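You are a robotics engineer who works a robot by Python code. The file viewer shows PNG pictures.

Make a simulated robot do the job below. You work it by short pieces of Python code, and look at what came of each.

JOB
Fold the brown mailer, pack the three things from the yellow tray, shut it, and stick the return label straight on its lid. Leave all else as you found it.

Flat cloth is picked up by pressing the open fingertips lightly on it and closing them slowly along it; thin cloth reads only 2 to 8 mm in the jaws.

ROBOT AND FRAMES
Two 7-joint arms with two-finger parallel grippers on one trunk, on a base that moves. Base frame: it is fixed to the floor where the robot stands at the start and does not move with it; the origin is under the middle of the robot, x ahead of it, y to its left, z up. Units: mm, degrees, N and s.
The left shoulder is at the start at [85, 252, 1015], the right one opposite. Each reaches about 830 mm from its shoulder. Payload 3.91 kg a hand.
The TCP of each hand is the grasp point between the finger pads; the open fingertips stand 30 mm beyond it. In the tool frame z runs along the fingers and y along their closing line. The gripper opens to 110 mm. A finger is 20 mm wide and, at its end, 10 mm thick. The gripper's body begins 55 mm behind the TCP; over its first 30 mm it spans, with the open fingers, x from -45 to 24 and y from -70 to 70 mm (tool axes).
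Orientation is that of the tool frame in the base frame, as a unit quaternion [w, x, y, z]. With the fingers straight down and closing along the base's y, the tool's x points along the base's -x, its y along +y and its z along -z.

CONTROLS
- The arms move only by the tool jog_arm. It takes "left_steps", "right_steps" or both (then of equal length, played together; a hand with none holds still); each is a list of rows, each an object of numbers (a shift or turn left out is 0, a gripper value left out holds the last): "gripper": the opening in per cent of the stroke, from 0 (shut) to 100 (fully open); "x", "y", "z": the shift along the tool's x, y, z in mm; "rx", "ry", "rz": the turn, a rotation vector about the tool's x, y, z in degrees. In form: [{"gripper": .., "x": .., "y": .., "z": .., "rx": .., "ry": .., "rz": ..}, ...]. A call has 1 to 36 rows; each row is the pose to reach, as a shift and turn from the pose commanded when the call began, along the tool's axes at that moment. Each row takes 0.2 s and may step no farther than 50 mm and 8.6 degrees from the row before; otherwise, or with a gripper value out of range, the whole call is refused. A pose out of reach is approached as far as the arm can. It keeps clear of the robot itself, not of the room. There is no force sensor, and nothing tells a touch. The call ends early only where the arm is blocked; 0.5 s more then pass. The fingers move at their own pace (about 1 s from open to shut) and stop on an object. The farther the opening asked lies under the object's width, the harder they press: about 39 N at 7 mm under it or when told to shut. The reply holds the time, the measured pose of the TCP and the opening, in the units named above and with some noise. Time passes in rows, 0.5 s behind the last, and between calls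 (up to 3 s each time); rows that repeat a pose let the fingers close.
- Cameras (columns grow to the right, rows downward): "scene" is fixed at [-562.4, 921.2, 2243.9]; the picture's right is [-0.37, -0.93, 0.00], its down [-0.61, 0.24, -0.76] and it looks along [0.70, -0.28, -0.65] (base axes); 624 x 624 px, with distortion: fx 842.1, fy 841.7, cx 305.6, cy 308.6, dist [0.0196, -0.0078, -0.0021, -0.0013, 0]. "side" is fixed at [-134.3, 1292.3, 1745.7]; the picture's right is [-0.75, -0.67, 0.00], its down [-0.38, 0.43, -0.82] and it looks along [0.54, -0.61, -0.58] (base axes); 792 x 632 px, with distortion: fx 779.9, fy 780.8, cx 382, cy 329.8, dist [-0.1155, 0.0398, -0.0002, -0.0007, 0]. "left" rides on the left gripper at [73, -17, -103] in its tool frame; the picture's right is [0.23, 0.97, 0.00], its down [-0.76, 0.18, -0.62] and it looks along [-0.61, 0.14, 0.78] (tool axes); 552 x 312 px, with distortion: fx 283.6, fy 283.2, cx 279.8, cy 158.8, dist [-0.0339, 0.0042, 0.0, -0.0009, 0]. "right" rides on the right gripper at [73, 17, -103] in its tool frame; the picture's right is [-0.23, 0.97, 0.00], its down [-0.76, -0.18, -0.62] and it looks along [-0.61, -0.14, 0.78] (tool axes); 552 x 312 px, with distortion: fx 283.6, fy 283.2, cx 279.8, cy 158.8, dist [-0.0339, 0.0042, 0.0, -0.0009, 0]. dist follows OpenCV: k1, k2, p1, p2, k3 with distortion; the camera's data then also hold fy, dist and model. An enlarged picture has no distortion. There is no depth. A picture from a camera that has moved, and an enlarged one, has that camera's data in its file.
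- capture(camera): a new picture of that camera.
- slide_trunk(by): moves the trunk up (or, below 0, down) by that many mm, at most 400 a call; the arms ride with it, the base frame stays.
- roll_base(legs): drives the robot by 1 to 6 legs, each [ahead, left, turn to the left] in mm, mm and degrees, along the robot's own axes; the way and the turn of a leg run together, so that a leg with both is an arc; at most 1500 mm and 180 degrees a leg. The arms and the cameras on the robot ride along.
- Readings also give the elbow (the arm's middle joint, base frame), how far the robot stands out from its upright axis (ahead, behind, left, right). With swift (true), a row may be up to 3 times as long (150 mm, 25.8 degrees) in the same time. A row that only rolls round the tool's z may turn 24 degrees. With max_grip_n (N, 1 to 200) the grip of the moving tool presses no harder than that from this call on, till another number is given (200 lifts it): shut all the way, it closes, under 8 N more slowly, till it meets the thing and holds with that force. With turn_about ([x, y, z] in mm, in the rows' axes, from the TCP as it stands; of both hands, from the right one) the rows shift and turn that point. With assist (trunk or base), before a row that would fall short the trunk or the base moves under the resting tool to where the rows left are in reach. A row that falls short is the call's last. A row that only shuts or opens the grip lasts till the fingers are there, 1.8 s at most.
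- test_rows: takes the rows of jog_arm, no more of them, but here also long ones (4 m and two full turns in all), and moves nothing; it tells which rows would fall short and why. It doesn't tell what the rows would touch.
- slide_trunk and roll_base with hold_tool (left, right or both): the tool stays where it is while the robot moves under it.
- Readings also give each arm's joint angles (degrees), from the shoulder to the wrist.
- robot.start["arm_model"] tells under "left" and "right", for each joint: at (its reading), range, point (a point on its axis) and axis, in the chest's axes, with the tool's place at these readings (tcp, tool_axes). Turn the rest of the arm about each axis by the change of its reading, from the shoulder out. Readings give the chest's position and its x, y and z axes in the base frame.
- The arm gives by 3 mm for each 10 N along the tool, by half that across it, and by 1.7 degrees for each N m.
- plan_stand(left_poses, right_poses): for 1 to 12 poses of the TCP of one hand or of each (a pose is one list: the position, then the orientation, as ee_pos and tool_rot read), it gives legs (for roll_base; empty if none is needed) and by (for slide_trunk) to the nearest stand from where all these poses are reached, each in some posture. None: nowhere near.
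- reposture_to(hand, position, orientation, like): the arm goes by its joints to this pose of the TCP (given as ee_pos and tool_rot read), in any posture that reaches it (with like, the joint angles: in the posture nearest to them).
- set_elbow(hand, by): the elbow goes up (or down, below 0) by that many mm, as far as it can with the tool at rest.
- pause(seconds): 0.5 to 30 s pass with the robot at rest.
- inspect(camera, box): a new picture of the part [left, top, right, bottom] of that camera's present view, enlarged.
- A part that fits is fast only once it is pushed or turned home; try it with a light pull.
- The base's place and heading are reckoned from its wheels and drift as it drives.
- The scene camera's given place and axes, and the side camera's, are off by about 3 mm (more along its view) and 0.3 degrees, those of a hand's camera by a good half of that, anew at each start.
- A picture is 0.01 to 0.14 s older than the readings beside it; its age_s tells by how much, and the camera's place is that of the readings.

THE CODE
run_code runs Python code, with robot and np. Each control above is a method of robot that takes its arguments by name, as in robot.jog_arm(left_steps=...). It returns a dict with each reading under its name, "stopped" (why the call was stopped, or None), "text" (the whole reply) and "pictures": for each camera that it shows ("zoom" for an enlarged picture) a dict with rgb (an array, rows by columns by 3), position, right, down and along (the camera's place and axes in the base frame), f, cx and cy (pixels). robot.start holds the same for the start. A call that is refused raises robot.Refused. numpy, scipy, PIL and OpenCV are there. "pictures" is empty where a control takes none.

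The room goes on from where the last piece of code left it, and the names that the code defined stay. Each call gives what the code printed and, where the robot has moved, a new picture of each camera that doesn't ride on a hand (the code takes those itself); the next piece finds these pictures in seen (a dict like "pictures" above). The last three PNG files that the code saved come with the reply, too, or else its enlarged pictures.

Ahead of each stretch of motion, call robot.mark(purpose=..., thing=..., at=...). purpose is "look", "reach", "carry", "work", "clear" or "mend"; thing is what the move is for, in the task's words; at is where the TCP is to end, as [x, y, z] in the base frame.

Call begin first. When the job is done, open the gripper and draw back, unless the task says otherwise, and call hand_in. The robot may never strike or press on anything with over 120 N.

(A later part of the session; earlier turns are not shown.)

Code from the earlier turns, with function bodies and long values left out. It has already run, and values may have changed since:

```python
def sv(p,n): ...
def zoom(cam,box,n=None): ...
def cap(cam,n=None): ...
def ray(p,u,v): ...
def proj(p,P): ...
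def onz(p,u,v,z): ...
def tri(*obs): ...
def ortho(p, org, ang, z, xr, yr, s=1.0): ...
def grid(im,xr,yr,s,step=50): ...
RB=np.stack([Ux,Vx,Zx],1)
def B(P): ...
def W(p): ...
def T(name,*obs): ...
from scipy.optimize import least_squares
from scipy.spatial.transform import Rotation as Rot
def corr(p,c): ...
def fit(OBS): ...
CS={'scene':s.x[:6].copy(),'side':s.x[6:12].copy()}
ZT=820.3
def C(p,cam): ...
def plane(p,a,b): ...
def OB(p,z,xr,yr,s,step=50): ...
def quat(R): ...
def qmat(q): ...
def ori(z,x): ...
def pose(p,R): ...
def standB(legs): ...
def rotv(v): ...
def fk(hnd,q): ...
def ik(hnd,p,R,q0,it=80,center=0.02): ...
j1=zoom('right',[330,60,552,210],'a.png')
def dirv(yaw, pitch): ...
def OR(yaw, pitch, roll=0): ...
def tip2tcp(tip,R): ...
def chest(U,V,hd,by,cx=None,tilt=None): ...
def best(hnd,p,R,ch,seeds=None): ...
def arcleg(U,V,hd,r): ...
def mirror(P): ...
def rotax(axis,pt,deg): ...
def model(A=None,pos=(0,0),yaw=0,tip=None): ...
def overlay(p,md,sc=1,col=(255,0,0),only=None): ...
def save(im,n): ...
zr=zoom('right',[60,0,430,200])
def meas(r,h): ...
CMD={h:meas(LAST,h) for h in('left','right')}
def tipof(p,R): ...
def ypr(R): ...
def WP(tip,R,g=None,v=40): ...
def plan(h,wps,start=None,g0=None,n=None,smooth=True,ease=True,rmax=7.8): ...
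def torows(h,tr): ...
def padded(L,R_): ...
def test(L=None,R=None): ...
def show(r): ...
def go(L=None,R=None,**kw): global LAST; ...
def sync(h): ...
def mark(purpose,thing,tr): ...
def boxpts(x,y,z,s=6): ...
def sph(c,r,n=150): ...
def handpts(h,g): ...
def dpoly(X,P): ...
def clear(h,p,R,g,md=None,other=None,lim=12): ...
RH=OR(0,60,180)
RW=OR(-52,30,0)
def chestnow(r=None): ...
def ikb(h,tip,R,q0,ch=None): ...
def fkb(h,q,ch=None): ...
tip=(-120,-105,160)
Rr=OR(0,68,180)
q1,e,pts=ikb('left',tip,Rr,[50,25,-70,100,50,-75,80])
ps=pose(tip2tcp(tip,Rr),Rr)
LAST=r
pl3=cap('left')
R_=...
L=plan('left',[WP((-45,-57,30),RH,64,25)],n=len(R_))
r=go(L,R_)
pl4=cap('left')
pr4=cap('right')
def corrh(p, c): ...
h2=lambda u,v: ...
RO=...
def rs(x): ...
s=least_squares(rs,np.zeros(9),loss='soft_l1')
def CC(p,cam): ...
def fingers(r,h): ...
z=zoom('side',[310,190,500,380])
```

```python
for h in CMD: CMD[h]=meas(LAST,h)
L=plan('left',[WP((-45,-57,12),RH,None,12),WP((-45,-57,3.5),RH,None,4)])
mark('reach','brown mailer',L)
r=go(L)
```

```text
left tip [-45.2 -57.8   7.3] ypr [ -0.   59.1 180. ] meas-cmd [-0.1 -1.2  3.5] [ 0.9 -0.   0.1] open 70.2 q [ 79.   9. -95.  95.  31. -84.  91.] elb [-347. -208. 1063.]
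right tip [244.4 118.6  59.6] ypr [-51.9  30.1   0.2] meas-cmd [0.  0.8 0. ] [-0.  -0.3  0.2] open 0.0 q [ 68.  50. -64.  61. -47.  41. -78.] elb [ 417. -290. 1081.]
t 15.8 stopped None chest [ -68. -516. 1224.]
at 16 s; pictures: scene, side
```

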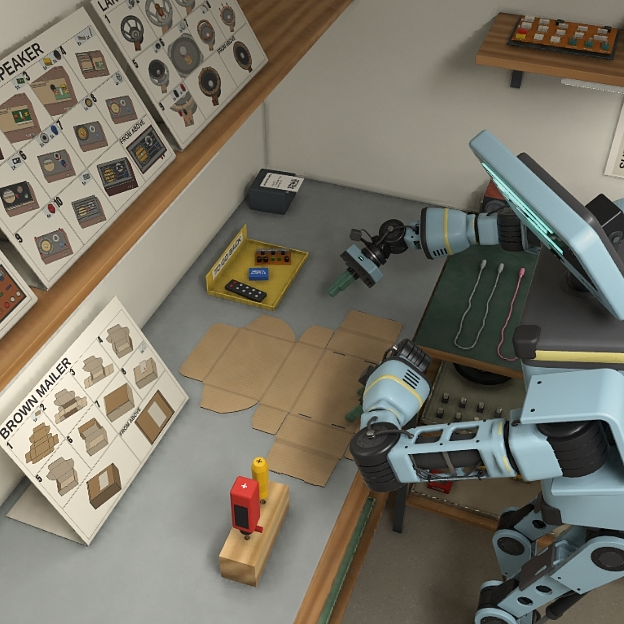

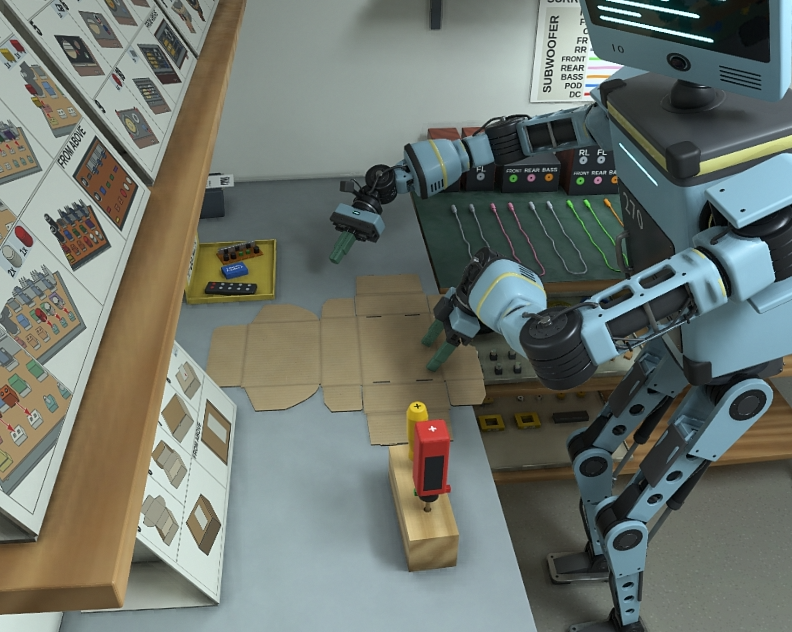

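```python
L=plan('left',[WP((-33,-103,3.5),RH,None,12),WP((-26,-129,3.0),RH,None,9),WP((-25,-134,-0.7),RH,None,2.5)])
mark('work','brown mailer',L)
r=go(L)
pl5=cap('left');pr5=cap('right')
md=model(pos=(20,-76),tip=13)
save(np.vstack([overlay(pl5,md,2),overlay(CC(pr5,'right'),model(pos=(17,-77),tip=13),2)]),'a.png')
z=zoom('side',[215,235,535,470]); save(overlay(CC(z,'side'),md,1.4),'b.png')
```

```text
left tip [ -23.9 -134.2    0.4] ypr [  -0.    59.2 -179.9] meas-cmd [ 1.2 -0.5  0.9] [ 0.8  0.1 -0.1] open 70.1 q [ 75.   6. -98. 104.  27. -92. 100.] elb [-331. -220. 1041.]
right tip [244.8 118.2  61.1] ypr [-51.9  30.1   0.2] meas-cmd [0.4 0.4 1.5] [-0.  -0.3  0.2] open 0.0 q [ 68.  50. -64.  62. -48.  41. -78.] elb [ 416. -295. 1080.]
t 18.2 stopped None chest [ -67. -516. 1224.]
at 18 s; pictures: scene, side, a.png, b.png
```

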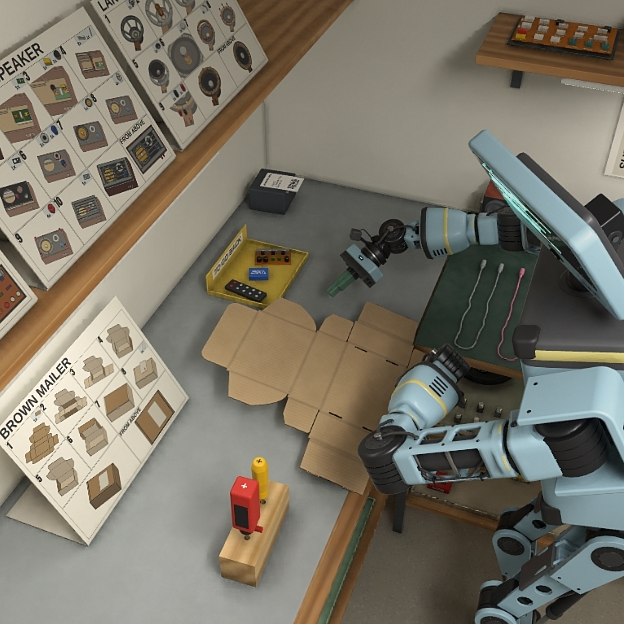

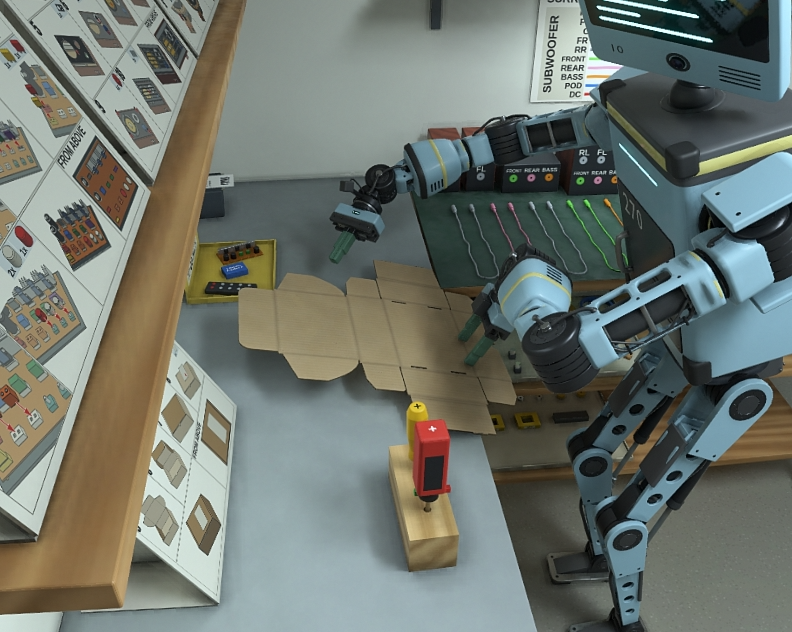

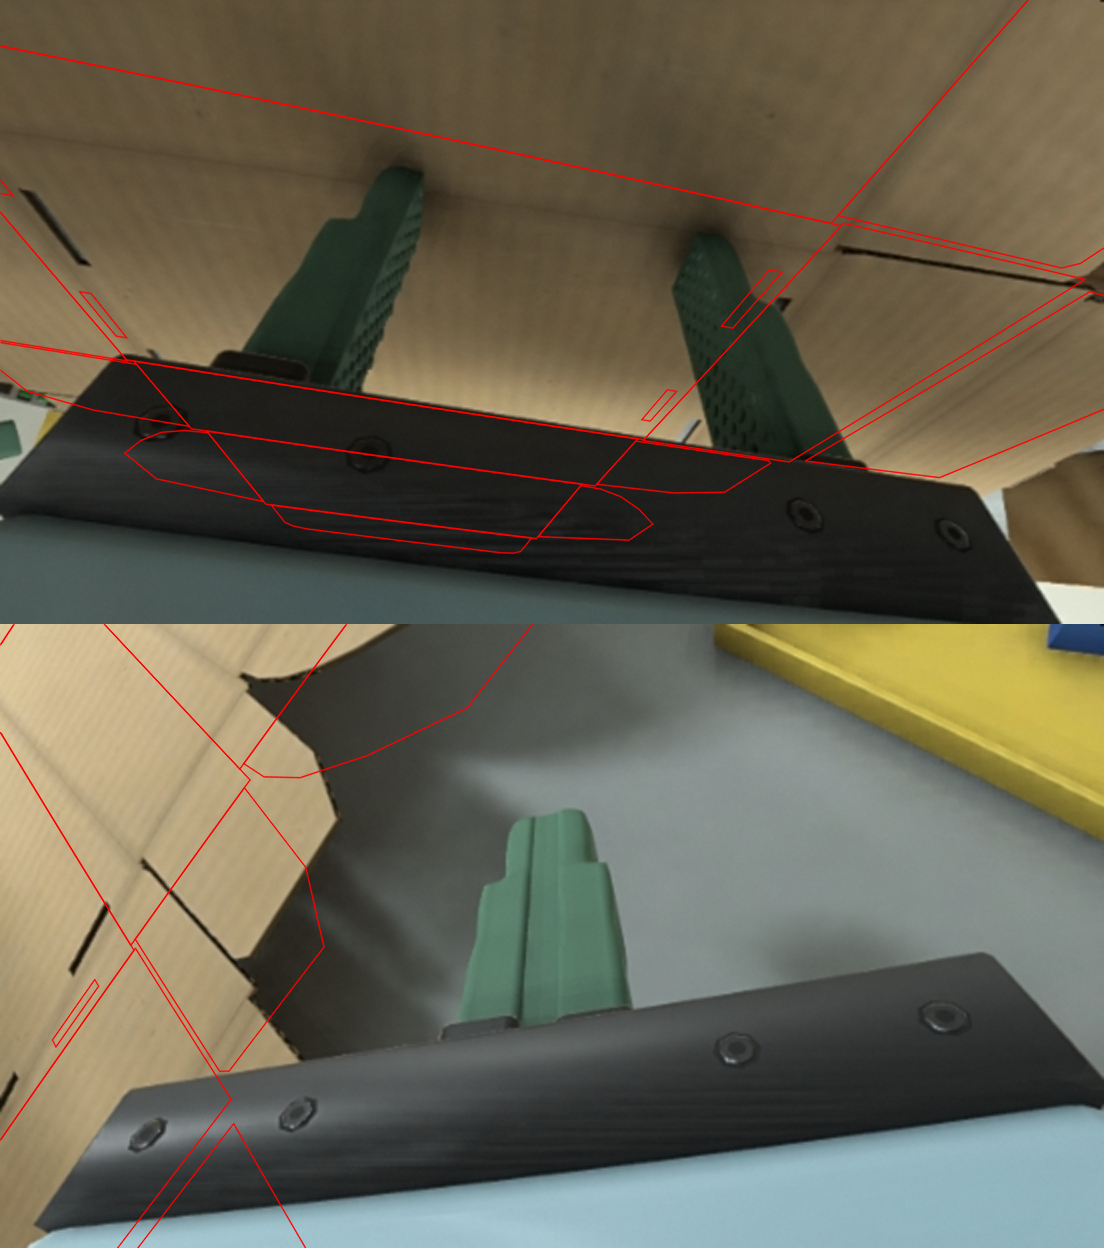

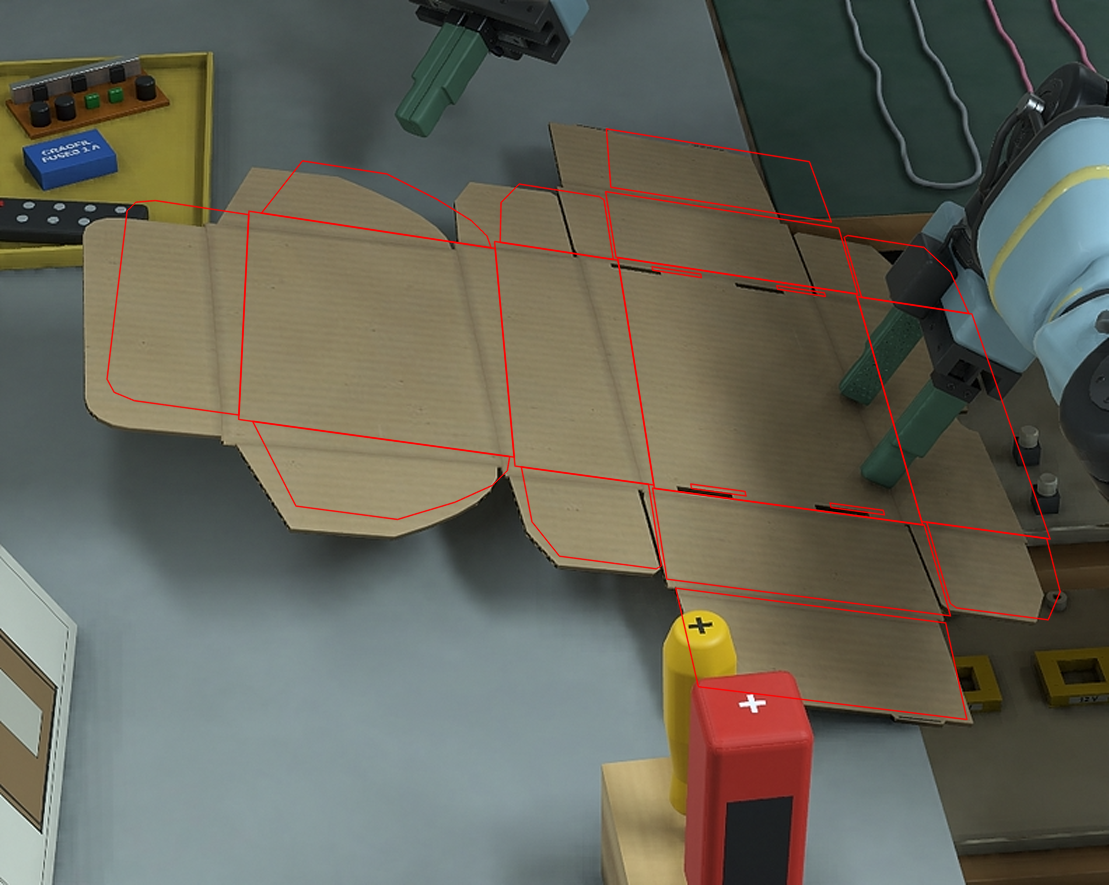

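```python
def un(sc,u,v,oy=0): return ((u+.5)/sc-.5,(v-oy+.5)/sc-.5)
ROFF=np.array([-3.,-1.,0])   # right arm frame minus bench frame
def RC(p):
    q=CC(p,'right'); q['position']=q['position']-RB@ROFF; return q
def mk(S): return model({k:v for k,v in S.items() if k not in('U','V','yaw','tip')},(S['U'],S['V']),S['yaw'],S.get('tip',0))
def mpt(md,ref):
    n,i=ref
    if isinstance(i,int): return md[n][i]
    return md[n][list(i)].mean(0)
def fitm(S,free,obs,verbose=True):
    def f(x):
        md=mk({**S,**dict(zip(free,x))}); r=[]
        for p,uv,ref in obs:
            o,d=ray(p,*uv);P=W(mpt(md,ref));r+=list((P-o)-d*((P-o)@d))
        return np.concatenate([r,(x-x0)*0.01])
    x0=np.array([S.get(k,0.) for k in free],float); s=least_squares(f,x0,loss='soft_l1')
    S2={**S,**{k:round(float(v),1) for k,v in zip(free,s.x)}}
    if verbose: print(S2,np.linalg.norm(s.fun[:3*len(obs)].reshape(-1,3),axis=1).round(1))
    return S2
zs=CC(z,'side');prc=RC(pr5)
obs=[(zs,un(1.4,291,526),('dL',5)),(zs,un(1.4,395,534),('dL',4)),(zs,un(1.4,253,168),('dR',5)),(zs,un(1.4,221,441),('l',3)),(zs,un(1.4,549,124),('iR',2)),(zs,un(1.4,971,719),('iL',1)),
(zs,un(1.4,705,492),('sL40',(0,2))),(zs,un(1.4,842,510),('sL-40',(0,2))),(zs,un(1.4,636,269),('sR40',(0,2))),(zs,un(1.4,759,288),('sR-40',(0,2))),
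(prc,un(2,337,817,624),('ebR',3)),(prc,un(2,313,751,624),('ebR',4)),(prc,un(2,90,939,624),('sR40',(0,2))),(pl5,un(2,25,190),('sR-40',(0,1))),(pl5,un(2,85,264),('sR-40',(2,3)))]
S=fitm(dict(U=20,V=-66,yaw=4,tip=13),['U','V','yaw','tip','b','l'],obs)
md=mk(S); print({k:(md[k]-[0,0,ZT]).round() for k in('base','dR','ebR','iR')})
save(overlay(zs,md,1.4),'b.png')
```

```text
{'U': 12.3, 'V': -57.1, 'yaw': 4.6, 'tip': 14.9, 'b': 0.8, 'l': -2.5} [1.2 1.5 1.6 0.4 0.6 2.  1.6 0.6 0.9 0.6 0.9 0.9 0.7 2.8 3.4]
{'base': array([[ -97., -143.,   -4.],
       [ 134., -125.,    0.],
       [ 122.,   23.,   40.],
       [-110.,    5.,   35.]]), 'dR': array([[104.,  99.,  61.],
       [117., 102.,  62.],
       [131., 112.,  64.],
       [149., 134.,  69.],
       [167., 166.,  77.],
       [163., 217.,  89.],
       [ 93., 235.,  93.]]), 'ebR': array([[119.,  26.,  41.],
       [188.,  31.,  42.],
       [191.,  35.,  43.],
       [187.,  84.,  57.],
       [160.,  95.,  60.],
       [113.,  94.,  60.]]), 'iR': array([[ 218., -116.,    3.],
       [ 293., -106.,    5.],
       [ 281.,   29.,   41.],
       [ 206.,   27.,   41.]])}
at 18 s; pictures: b.png
```

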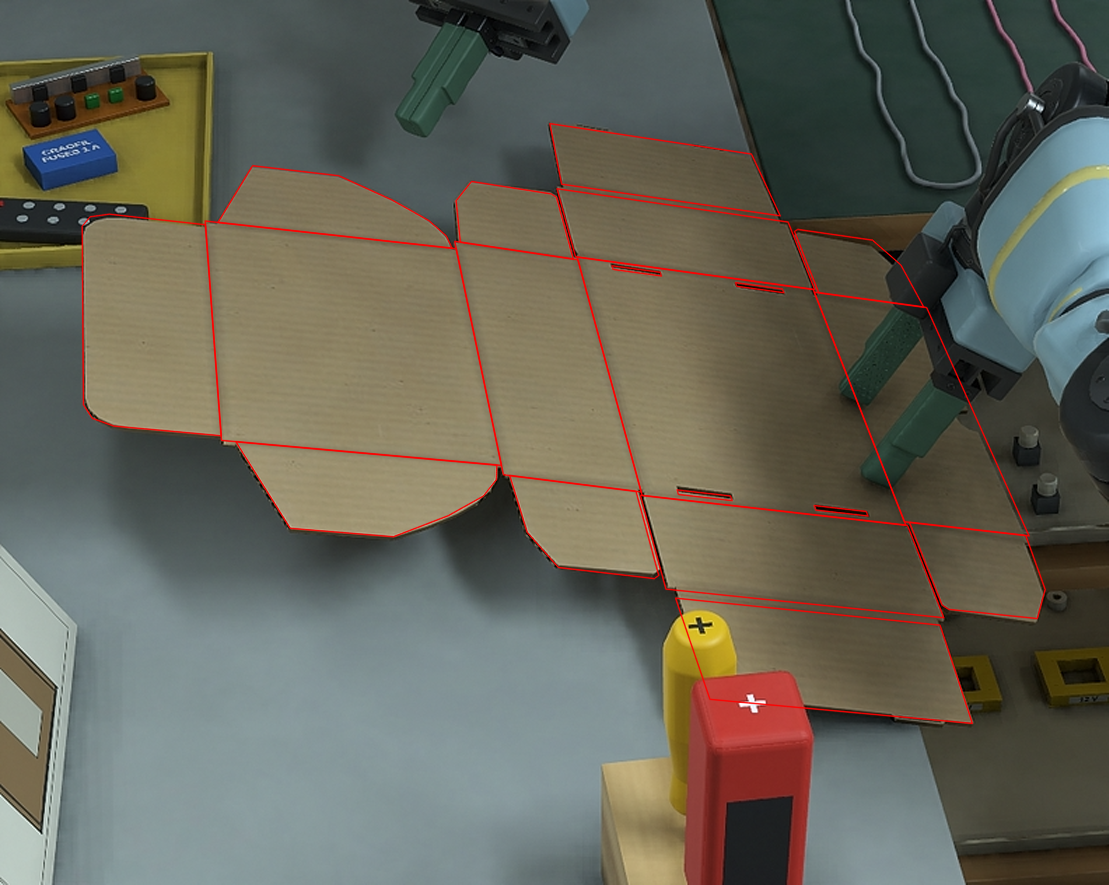

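```python
def trclear(h,tr,md,other=None,lim=10,step=1):
    for i in range(0,len(tr),step):
        p,R,g=tr[i]; m=md(i) if callable(md) else md
        o=other[min(i,len(other)-1)] if isinstance(other,list) else other
        print(i,tipof(p,R).round(),clear(h,p,R,g,m,o,lim))
RW2=OR(-55,24,35)
CMD['right']=meas(LAST,'right')
R_=plan('right',[WP((200,155,38),RW2,0,20),WP((133,197,38),RW2,0,20)])
trclear('right',R_,md)
test(None,R_)
# later arc
def bx(S,p): 
    c,s_=np.cos(np.radians(S['yaw'])),np.sin(np.radians(S['yaw'])); return np.array([S['U']+c*p[0]-s_*p[1],S['V']+s_*p[0]+c*p[1],p[2]])
def bo(S,yaw,pitch,roll): return rotv(np.array([0,0,np.radians(S['yaw'])]))@OR(yaw,pitch,roll)
def lidpt(S,phi,R=172,off=13,u=138):
    f=np.radians(phi); return bx(S,(u,77+R*np.cos(f)+off*np.sin(f),1.5+R*np.sin(f)-off*np.cos(f)))+ROFF
Sf={**S,'tip':0,'l':0}
arc=[WP(lidpt(Sf,ph),bo(Sf,np.interp(ph,[20,70],[-52,-88]),np.interp(ph,[20,70],[24,15]),np.interp(ph,[20,70],[35,0])),0,22) for ph in range(25,111,5)]
A_=plan('right',arc,start=R_[-1][:2],g0=0)
test(None,R_+A_)
for w,ph in zip(arc,range(25,111,5)): print(ph,tipof(*w[:2]).round(),clear('right',w[0],w[1],0,mk({**Sf,'b':ph}),None,10))
```

```text
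0 [242. 122.  57.] {}
1 [234. 129.  50.] {}
2 [224. 136.  44.] {}
3 [214. 145.  40.] {}
4 [203. 153.  38.] {}
5 [190. 162.  38.] {}
6 [176. 171.  38.] {}
7 [160. 181.  38.] {}
8 [142. 192.  38.] {'fing-dR': 5, 'body-ebR': 10}
9 [133. 197.  38.] {'fing-dR': 1}
every row is in reach
right hand would fall short: row 13, 14, 15, 16, 17, 18 (row 13: the arm is stretched; short by 8.0 mm and 4.0 degrees; another posture of the arm reaches the last pose; with assist the robot looks for a place from which the rows are in reach)
25 [128. 191.  62.] {'fing-dR': 0}
30 [128. 185.  76.] {'fing-dR': 0}
35 [129. 178.  90.] {'fing-dR': 0}
40 [129. 169. 102.] {'fing-dR': 0}
45 [130. 160. 114.] {'fing-dR': 0}
50 [131. 150. 125.] {'fing-dR': 0}
55 [132. 139. 135.] {'fing-dR': 0}
60 [133. 127. 144.] {'fing-dR': 0}
65 [134. 114. 152.] {'fing-dR': 0}
70 [135. 101. 159.] {'fing-dR': 0}
75 [136.  87. 164.] {'fing-dR': 0}
80 [137.  72. 169.] {'fing-dR': 0}
85 [138.  58. 172.] {'fing-dR': 1}
90 [140.  43. 174.] {'fing-dR': 2}
95 [141.  28. 174.] {'fing-dR': 1}
100 [142.  13. 173.] {'fing-dR': 0}
105 [143.  -2. 171.] {'fing-dR': 0}
110 [144. -17. 168.] {'fing-dR': 0}
at 18 s; pictures: scene, side
```

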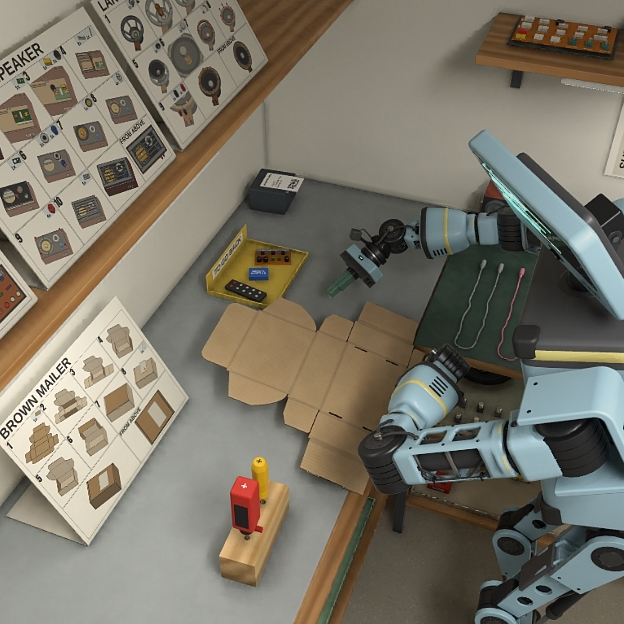

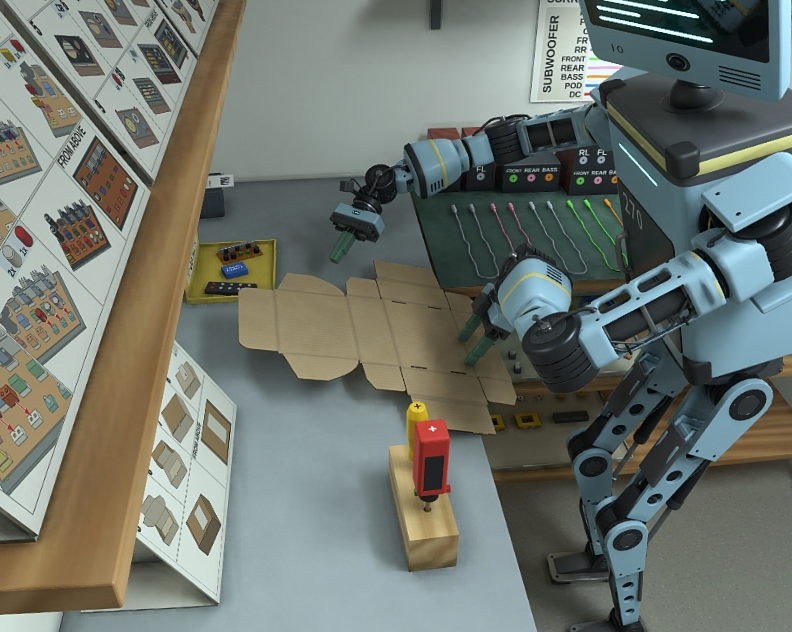

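```python
mark('reach','lid of the brown mailer',R_)
r=go(None,R_)
RH2=bo(Sf,0,60,180)
L=plan('left',[WP((-22,-122,14),RH,70,12),WP(bx(Sf,(0,0,33)),RH2,100,25),WP(bx(Sf,(0,13,20)),RH2,100,12),WP(bx(Sf,(0,14,1.5)),RH2,100,7)])
mark('work','base of the brown mailer',L)
r=go(L)
def views(S,box=(215,215,535,470),sbox=None):
    global pL,pR,pS,pC
    md=mk(S); pL=cap('left'); pR=RC(cap('right')); pS=CC(zoom('side',list(box)),'side')
    save(np.vstack([overlay(pL,md,2),overlay(pR,md,2)]),'a.png'); save(overlay(pS,md,1.4),'b.png')
    if sbox: pC=CC(zoom('scene',list(sbox)),'scene'); save(overlay(pC,md,1.5),'c.png')
Sf['b']=18; views(Sf)
```

```text
left tip [ -24.1 -134.5    0.2] ypr [  -0.3   59.6 -179.6] meas-cmd [ 0.9 -0.7  0.8] [ 0.4  0.2 -0.1] open 70.1 q [ 75.   6. -98. 104.  27. -92. 100.] elb [-331. -222. 1042.]
right tip [132.6 196.3  38.7] ypr [-54.8  23.7  34.7] meas-cmd [-0.4 -0.8  0.6] [ 0.4  0.  -0.1] open 0.0 q [ 79.  17. -66.  12. -34.  54. -67.] elb [ 245. -197. 1079.]
t 20.7 stopped None chest [ -68. -515. 1225.]
left tip [ 12.4 -44.5   7.4] ypr [ -4.4  59.1 179.9] meas-cmd [ 1.2 -1.8  5.6] [ 0.9  0.  -0.1] open 110.1 q [ 78.  -3. -93.  81.  31. -84.  92.] elb [-281. -211. 1059.]
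right tip [132.7 196.8  38.5] ypr [-54.9  23.8  34.8] meas-cmd [-0.3 -0.3  0.4] [ 0.3  0.1 -0. ] open 0.0 q [ 79.  16. -66.  11. -34.  55. -68.] elb [ 243. -193. 1077.]
t 23.0 stopped None chest [ -68. -516. 1224.]
at 23 s; pictures: scene, side, a.png, b.png
```

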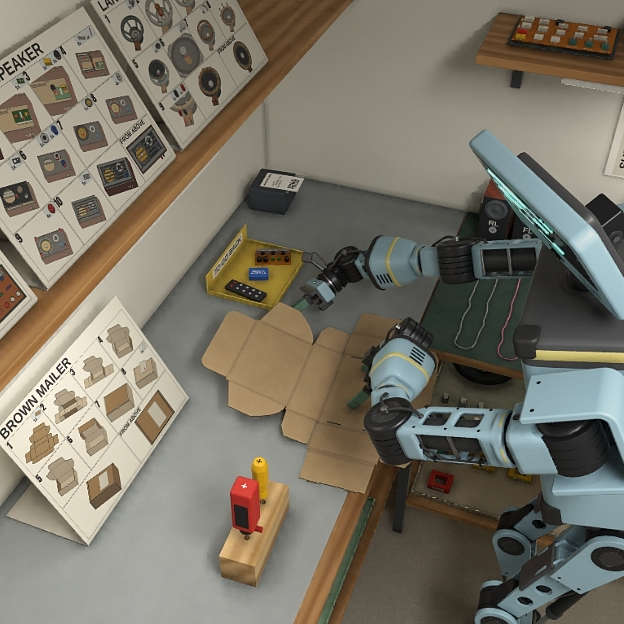

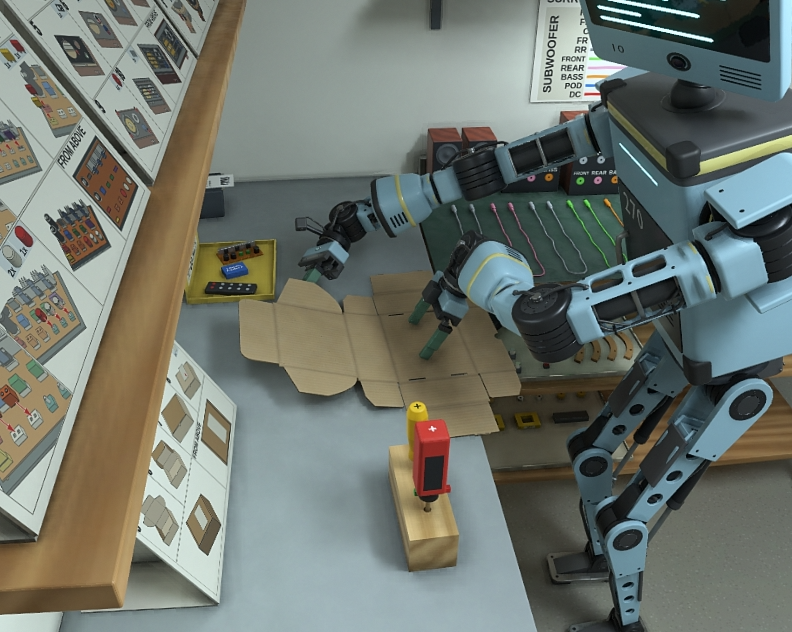

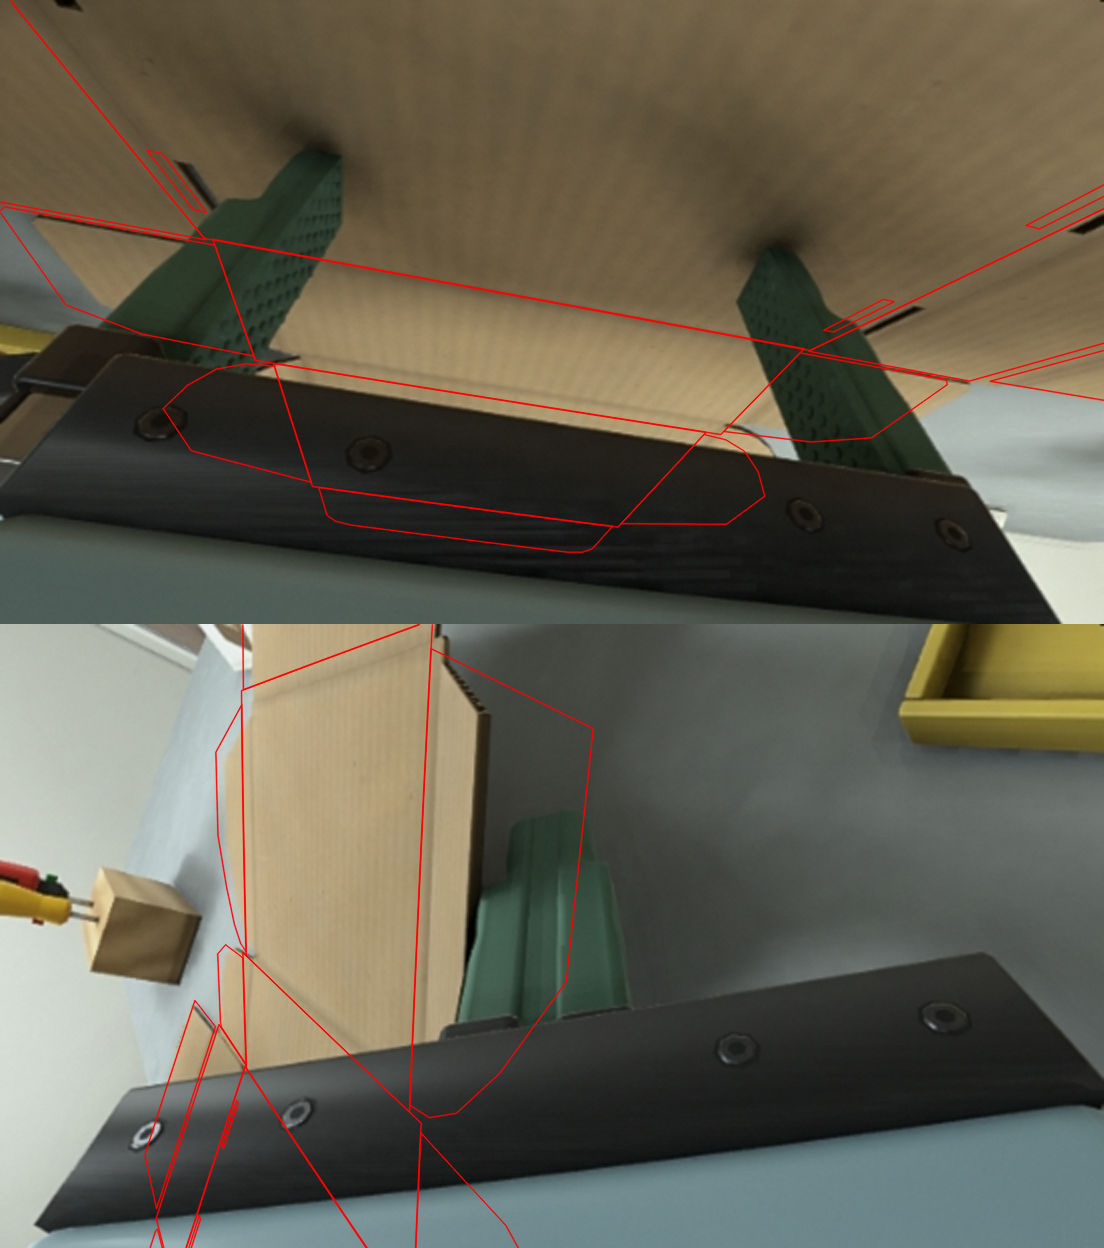

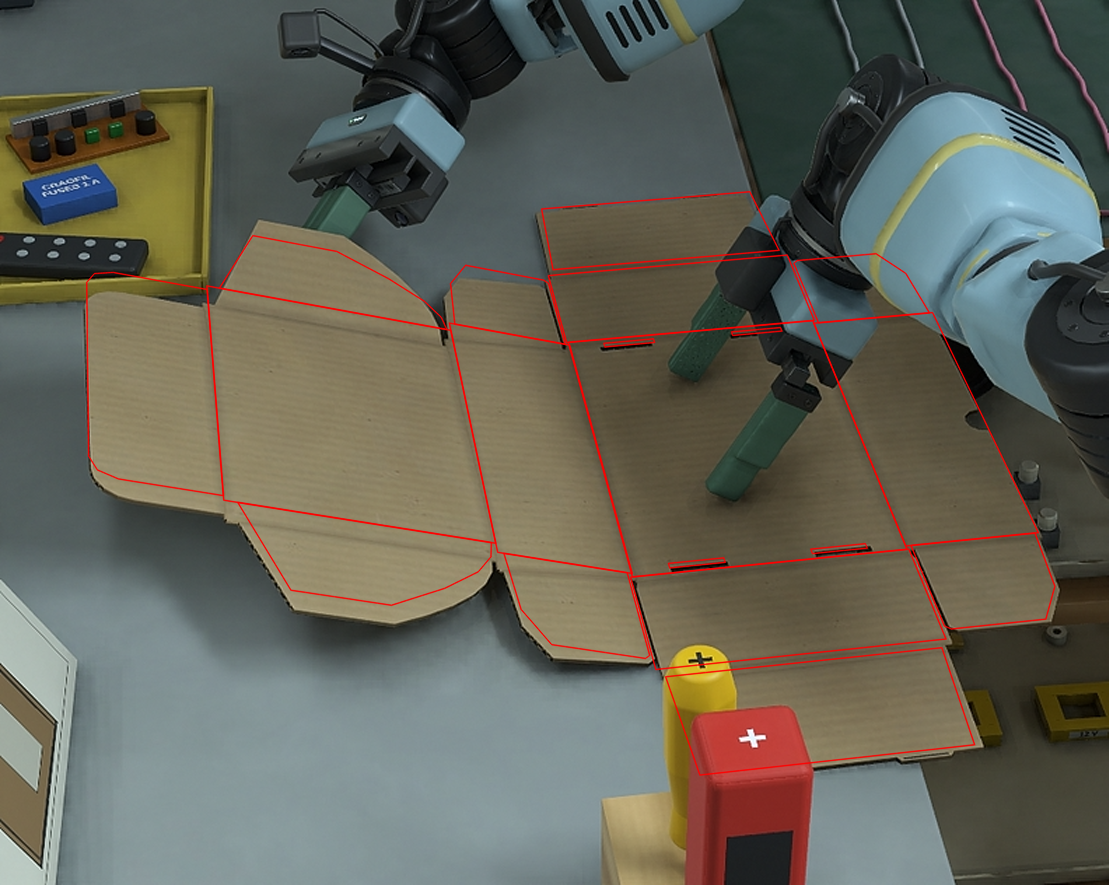

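```python
obs=[(pS,un(1.4,294,607),('dL',5)),(pS,un(1.4,395,621),('dL',4)),(pS,un(1.4,259,221),('dR',5)),(pS,un(1.4,346,235),('dR',4)),(pS,un(1.4,225,517),('l',3)),(pS,un(1.4,537,215),('iR',2)),(pS,un(1.4,982,746),('iL',1)),
(pS,un(1.4,699,567),('sL40',(0,2))),(pS,un(1.4,844,551),('sL-40',(0,2))),(pS,un(1.4,626,347),('sR40',(0,2))),
(pR,un(2,478,711,624),('dR',5)),(pR,un(2,440,638,624),('l',2)),(pL,un(2,184,163),('sR40',(0,1))),(pL,un(2,916,309),('sL40',(0,1))),(pL,un(2,1076,232),('sL-40',(2,3))),(pS,un(1.4,553,657),('ebL',3))]
S=fitm(Sf,['U','V','yaw','b','l','dR'],obs)
print({k:(mk(S)[k]-[0,0,ZT]).round() for k in('base','dR','oR','oL')})
```

```text
{'U': 7.2, 'V': -57.8, 'yaw': 5.2, 'tip': 0, 'b': 13.9, 'l': 4.1, 'dR': 21.4} [0.4 0.5 0.6 1.3 0.2 1.4 1.8 1.4 1.2 1.9 0.7 2.9 2.  3.6 4.2 1.3]
{'base': array([[-101., -145.,    3.],
       [ 130., -124.,    3.],
       [ 116.,   29.,    3.],
       [-115.,    8.,    3.]]), 'dR': array([[ 97., 105.,  22.],
       [109., 107.,  27.],
       [123., 115.,  35.],
       [139., 134.,  48.],
       [156., 163.,  65.],
       [151., 213.,  82.],
       [ 85., 238.,  65.]]), 'oR': array([[ 130., -125.,    3.],
       [ 207., -118.,    3.],
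       [ 193.,   37.,    3.],
       [ 116.,   30.,    3.]]), 'oL': array([[-101., -146.,    3.],
       [-178., -153.,    3.],
       [-193.,    2.,    3.],
       [-115.,    9.,    3.]])}
at 23 s; pictures: none, as the robot has not moved
```

```python
c_,Rc_=chestnow(); shR=c_+Rc_@np.array([20,-252,0]); shL=c_+Rc_@np.array([20,252,0]); print(shR)
p,R=CMD['right']; print('now',np.linalg.norm(p-190*R[:,2]-shR))
for Rr,u in((172,130),(150,120),(135,115)):
  print(Rr,u)
  for ph in range(20,111,10):
    bst=None
    for yw in range(-100,-29,2):
        for pt in range(0,40,3):
            R=bo(S,yw,pt,0); tip=lidpt(S,ph,Rr,13,u); wr=tip+[0,0,ZT]-220*R[:,2]
            if np.linalg.norm(wr-shR)>640 or wr[2]-ZT<85: continue
            d=-OR(yw,pt)[:,2]; al=np.degrees(np.arctan2(-d[1]*np.sin(np.radians(ph))+d[2]*np.cos(np.radians(ph)),d[0]))
            if bst is None or al<bst[0]: bst=(round(al),yw,pt)
    print('  ',ph,bst)
```

```text
[ 183.24 -490.   1218.71]
now 642.9260938290942
172 130
   20 (31, -46, 12)
   30 (27, -48, 3)
   40 (23, -56, 0)
   50 (20, -64, 0)
   60 (16, -72, 0)
   70 (9, -88, 21)
   80 (-4, -100, 30)
   90 (-10, -100, 9)
   100 (-18, -100, 39)
   110 (-24, -100, 39)
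150 120
   20 (28, -52, 12)
   30 (25, -54, 6)
   40 (22, -58, 0)
   50 (19, -66, 0)
   60 (15, -76, 6)
   70 (8, -98, 39)
   80 (-5, -100, 27)
   90 (-10, -100, 12)
   100 (-18, -100, 39)
   110 (-24, -100, 39)
135 115
   20 (28, -56, 15)
   30 (24, -60, 9)
   40 (21, -62, 3)
   50 (19, -66, 0)
   60 (14, -74, 0)
   70 (7, -90, 21)
   80 (-5, -100, 27)
   90 (-10, -100, 15)
   100 (-18, -100, 39)
   110 (-24, -100, 39)
at 23 s; pictures: none, as the robot has not moved
```

```python
def lidwp(ph,v=20):
    k=[20,40,60,80,110]
    return WP(lidpt(S,ph,np.interp(ph,k,[172,165,155,150,150]),12,np.interp(ph,k,[135,126,124,122,122])),bo(S,np.interp(ph,k,[-52,-56,-72,-90,-96]),np.interp(ph,k,[15,5,4,6,8]),np.interp(ph,k,[35,30,20,10,0])),0,v)
phs=list(range(22,99,4)); arc=[lidwp(ph) for ph in phs]
A_=plan('right',arc); print(len(A_)); test(None,A_)
Hs=CMD['left']+(100,)
for w,ph in zip(arc,phs): print(ph,tipof(*w[:2]).round(),clear('right',w[0],w[1],0,mk({**S,'b':ph,'dR':np.interp(ph,[20,80],[25,15])}),Hs,10),clear('left',*Hs,{k:v for k,v in mk({**S,'b':ph+5}).items() if k in 'blt'},None,30))
```

```text
13
right hand would fall short: row 1, 2 (row 1: the arm is stretched; short by 7.0 mm and 4.0 degrees; another posture of the arm reaches the last pose; with assist the robot looks for a place from which the rows are in reach)
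22 [116. 193.  55.] {'fing-dR': 5} {'fing-bench': -4}
26 [115. 187.  65.] {'fing-dR': 4} {'fing-bench': -4}
30 [113. 181.  75.] {'fing-dR': 3} {'fing-bench': -4}
34 [112. 174.  85.] {'fing-dR': 2} {'fing-bench': -4}
38 [111. 167.  94.] {'fing-dR': 1} {'fing-bench': -4}
42 [111. 159. 102.] {'fing-dR': 1} {'fing-bench': -4}
46 [111. 150. 110.] {'fing-dR': 2} {'fing-bench': -4}
50 [112. 141. 116.] {'fing-dR': 3} {'fing-bench': -4}
54 [112. 131. 122.] {'fing-dR': 5} {'fing-bench': -4}
58 [112. 122. 127.] {'fing-dR': 6} {'fing-bench': -4}
62 [113. 112. 132.] {'fing-dR': 7} {'fing-bench': -4}
66 [113. 102. 137.] {'fing-dR': 8} {'fing-bench': -4}
70 [114.  92. 141.] {'fing-dR': 10} {'fing-bench': -4}
74 [114.  82. 144.] {} {'fing-bench': -4}
78 [115.  72. 146.] {} {'fing-bench': -4}
82 [116.  62. 148.] {} {'fing-bench': -4}
86 [117.  51. 150.] {} {'fing-bench': -4}
90 [118.  41. 152.] {} {'fing-bench': -4}
94 [119.  30. 152.] {'fing-dR': 10} {'fing-bench': -4}
98 [120.  20. 152.] {'fing-dR': 10} {'fing-bench': -4}
at 23 s; pictures: scene, side
```

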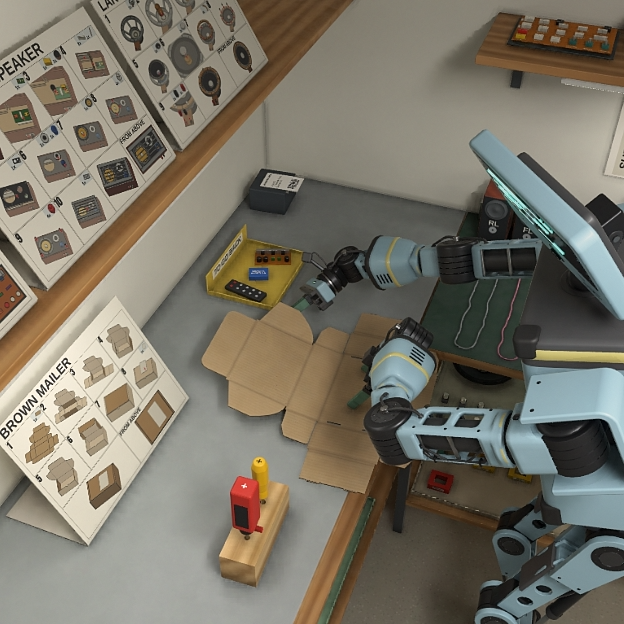

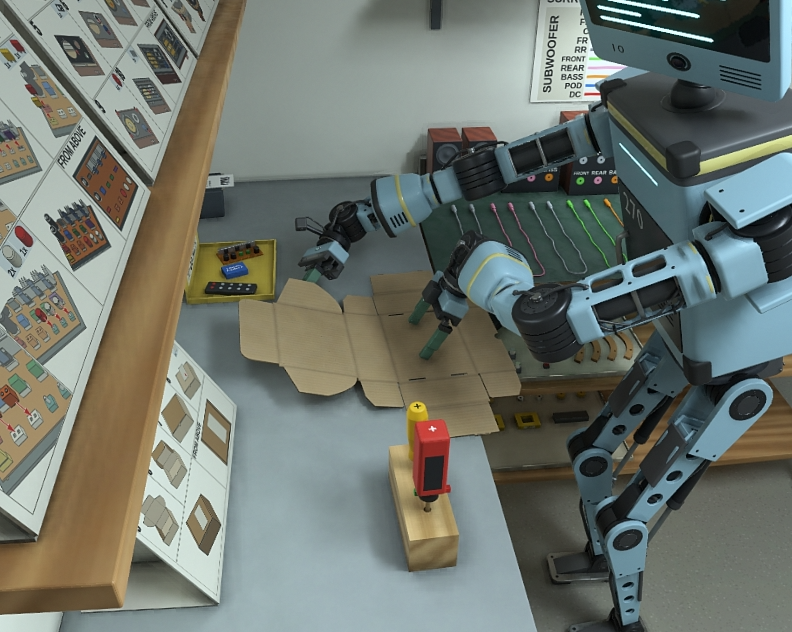

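```python
def lidwp(ph,v=18):
    k=[20,40,60,80,110]
    return WP(lidpt(S,ph,np.interp(ph,k,[164,157,152,150,150]),12,np.interp(ph,k,[138,126,124,122,122])),bo(S,np.interp(ph,k,[-50,-53,-68,-88,-96]),np.interp(ph,k,[17,7,4,6,8]),np.interp(ph,k,[35,30,20,10,0])),0,v)
phs=list(range(22,99,4)); arc=[lidwp(ph) for ph in phs]
A_=plan('right',arc); t=test(None,A_)
for w,ph in zip(arc[:8],phs): print(ph,clear('right',w[0],w[1],0,mk({**S,'b':ph,'dR':25}),Hs,10))
if 'every row' in t['text']:
    mark('work','back wall of the brown mailer',A_)
    r=go(None,A_)
    S['b']=97; views(S,(280,120,560,440),(230,200,470,500))
```

```text
every row is in reach
22 {'fing-dR': 4}
26 {'fing-dR': 3}
30 {'fing-dR': 2}
34 {'fing-dR': 2}
38 {'fing-dR': 1}
42 {'fing-dR': 2}
46 {'fing-dR': 3}
50 {'fing-dR': 5}
left tip [ 12.3 -44.6   7.2] ypr [  -4.6   59.2 -179.8] meas-cmd [ 1.1 -1.8  5.5] [ 0.8  0.2 -0.1] open 110.1 q [ 79.  -3. -93.  81.  31. -85.  92.] elb [-279. -209. 1059.]
right tip [122.6  20.6 150.1] ypr [-98.1   7.1   3.8] meas-cmd [ 3.1  0.7 -1.7] [0.2 0.1 0.2] open 0.0 q [ 71.  38. -58.  51. -34.  87. -97.] elb [ 362. -249. 1067.]
t 26.1 stopped None chest [ -67. -515. 1224.]
at 26 s; pictures: scene, side, a.png, b.png, c.png
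```

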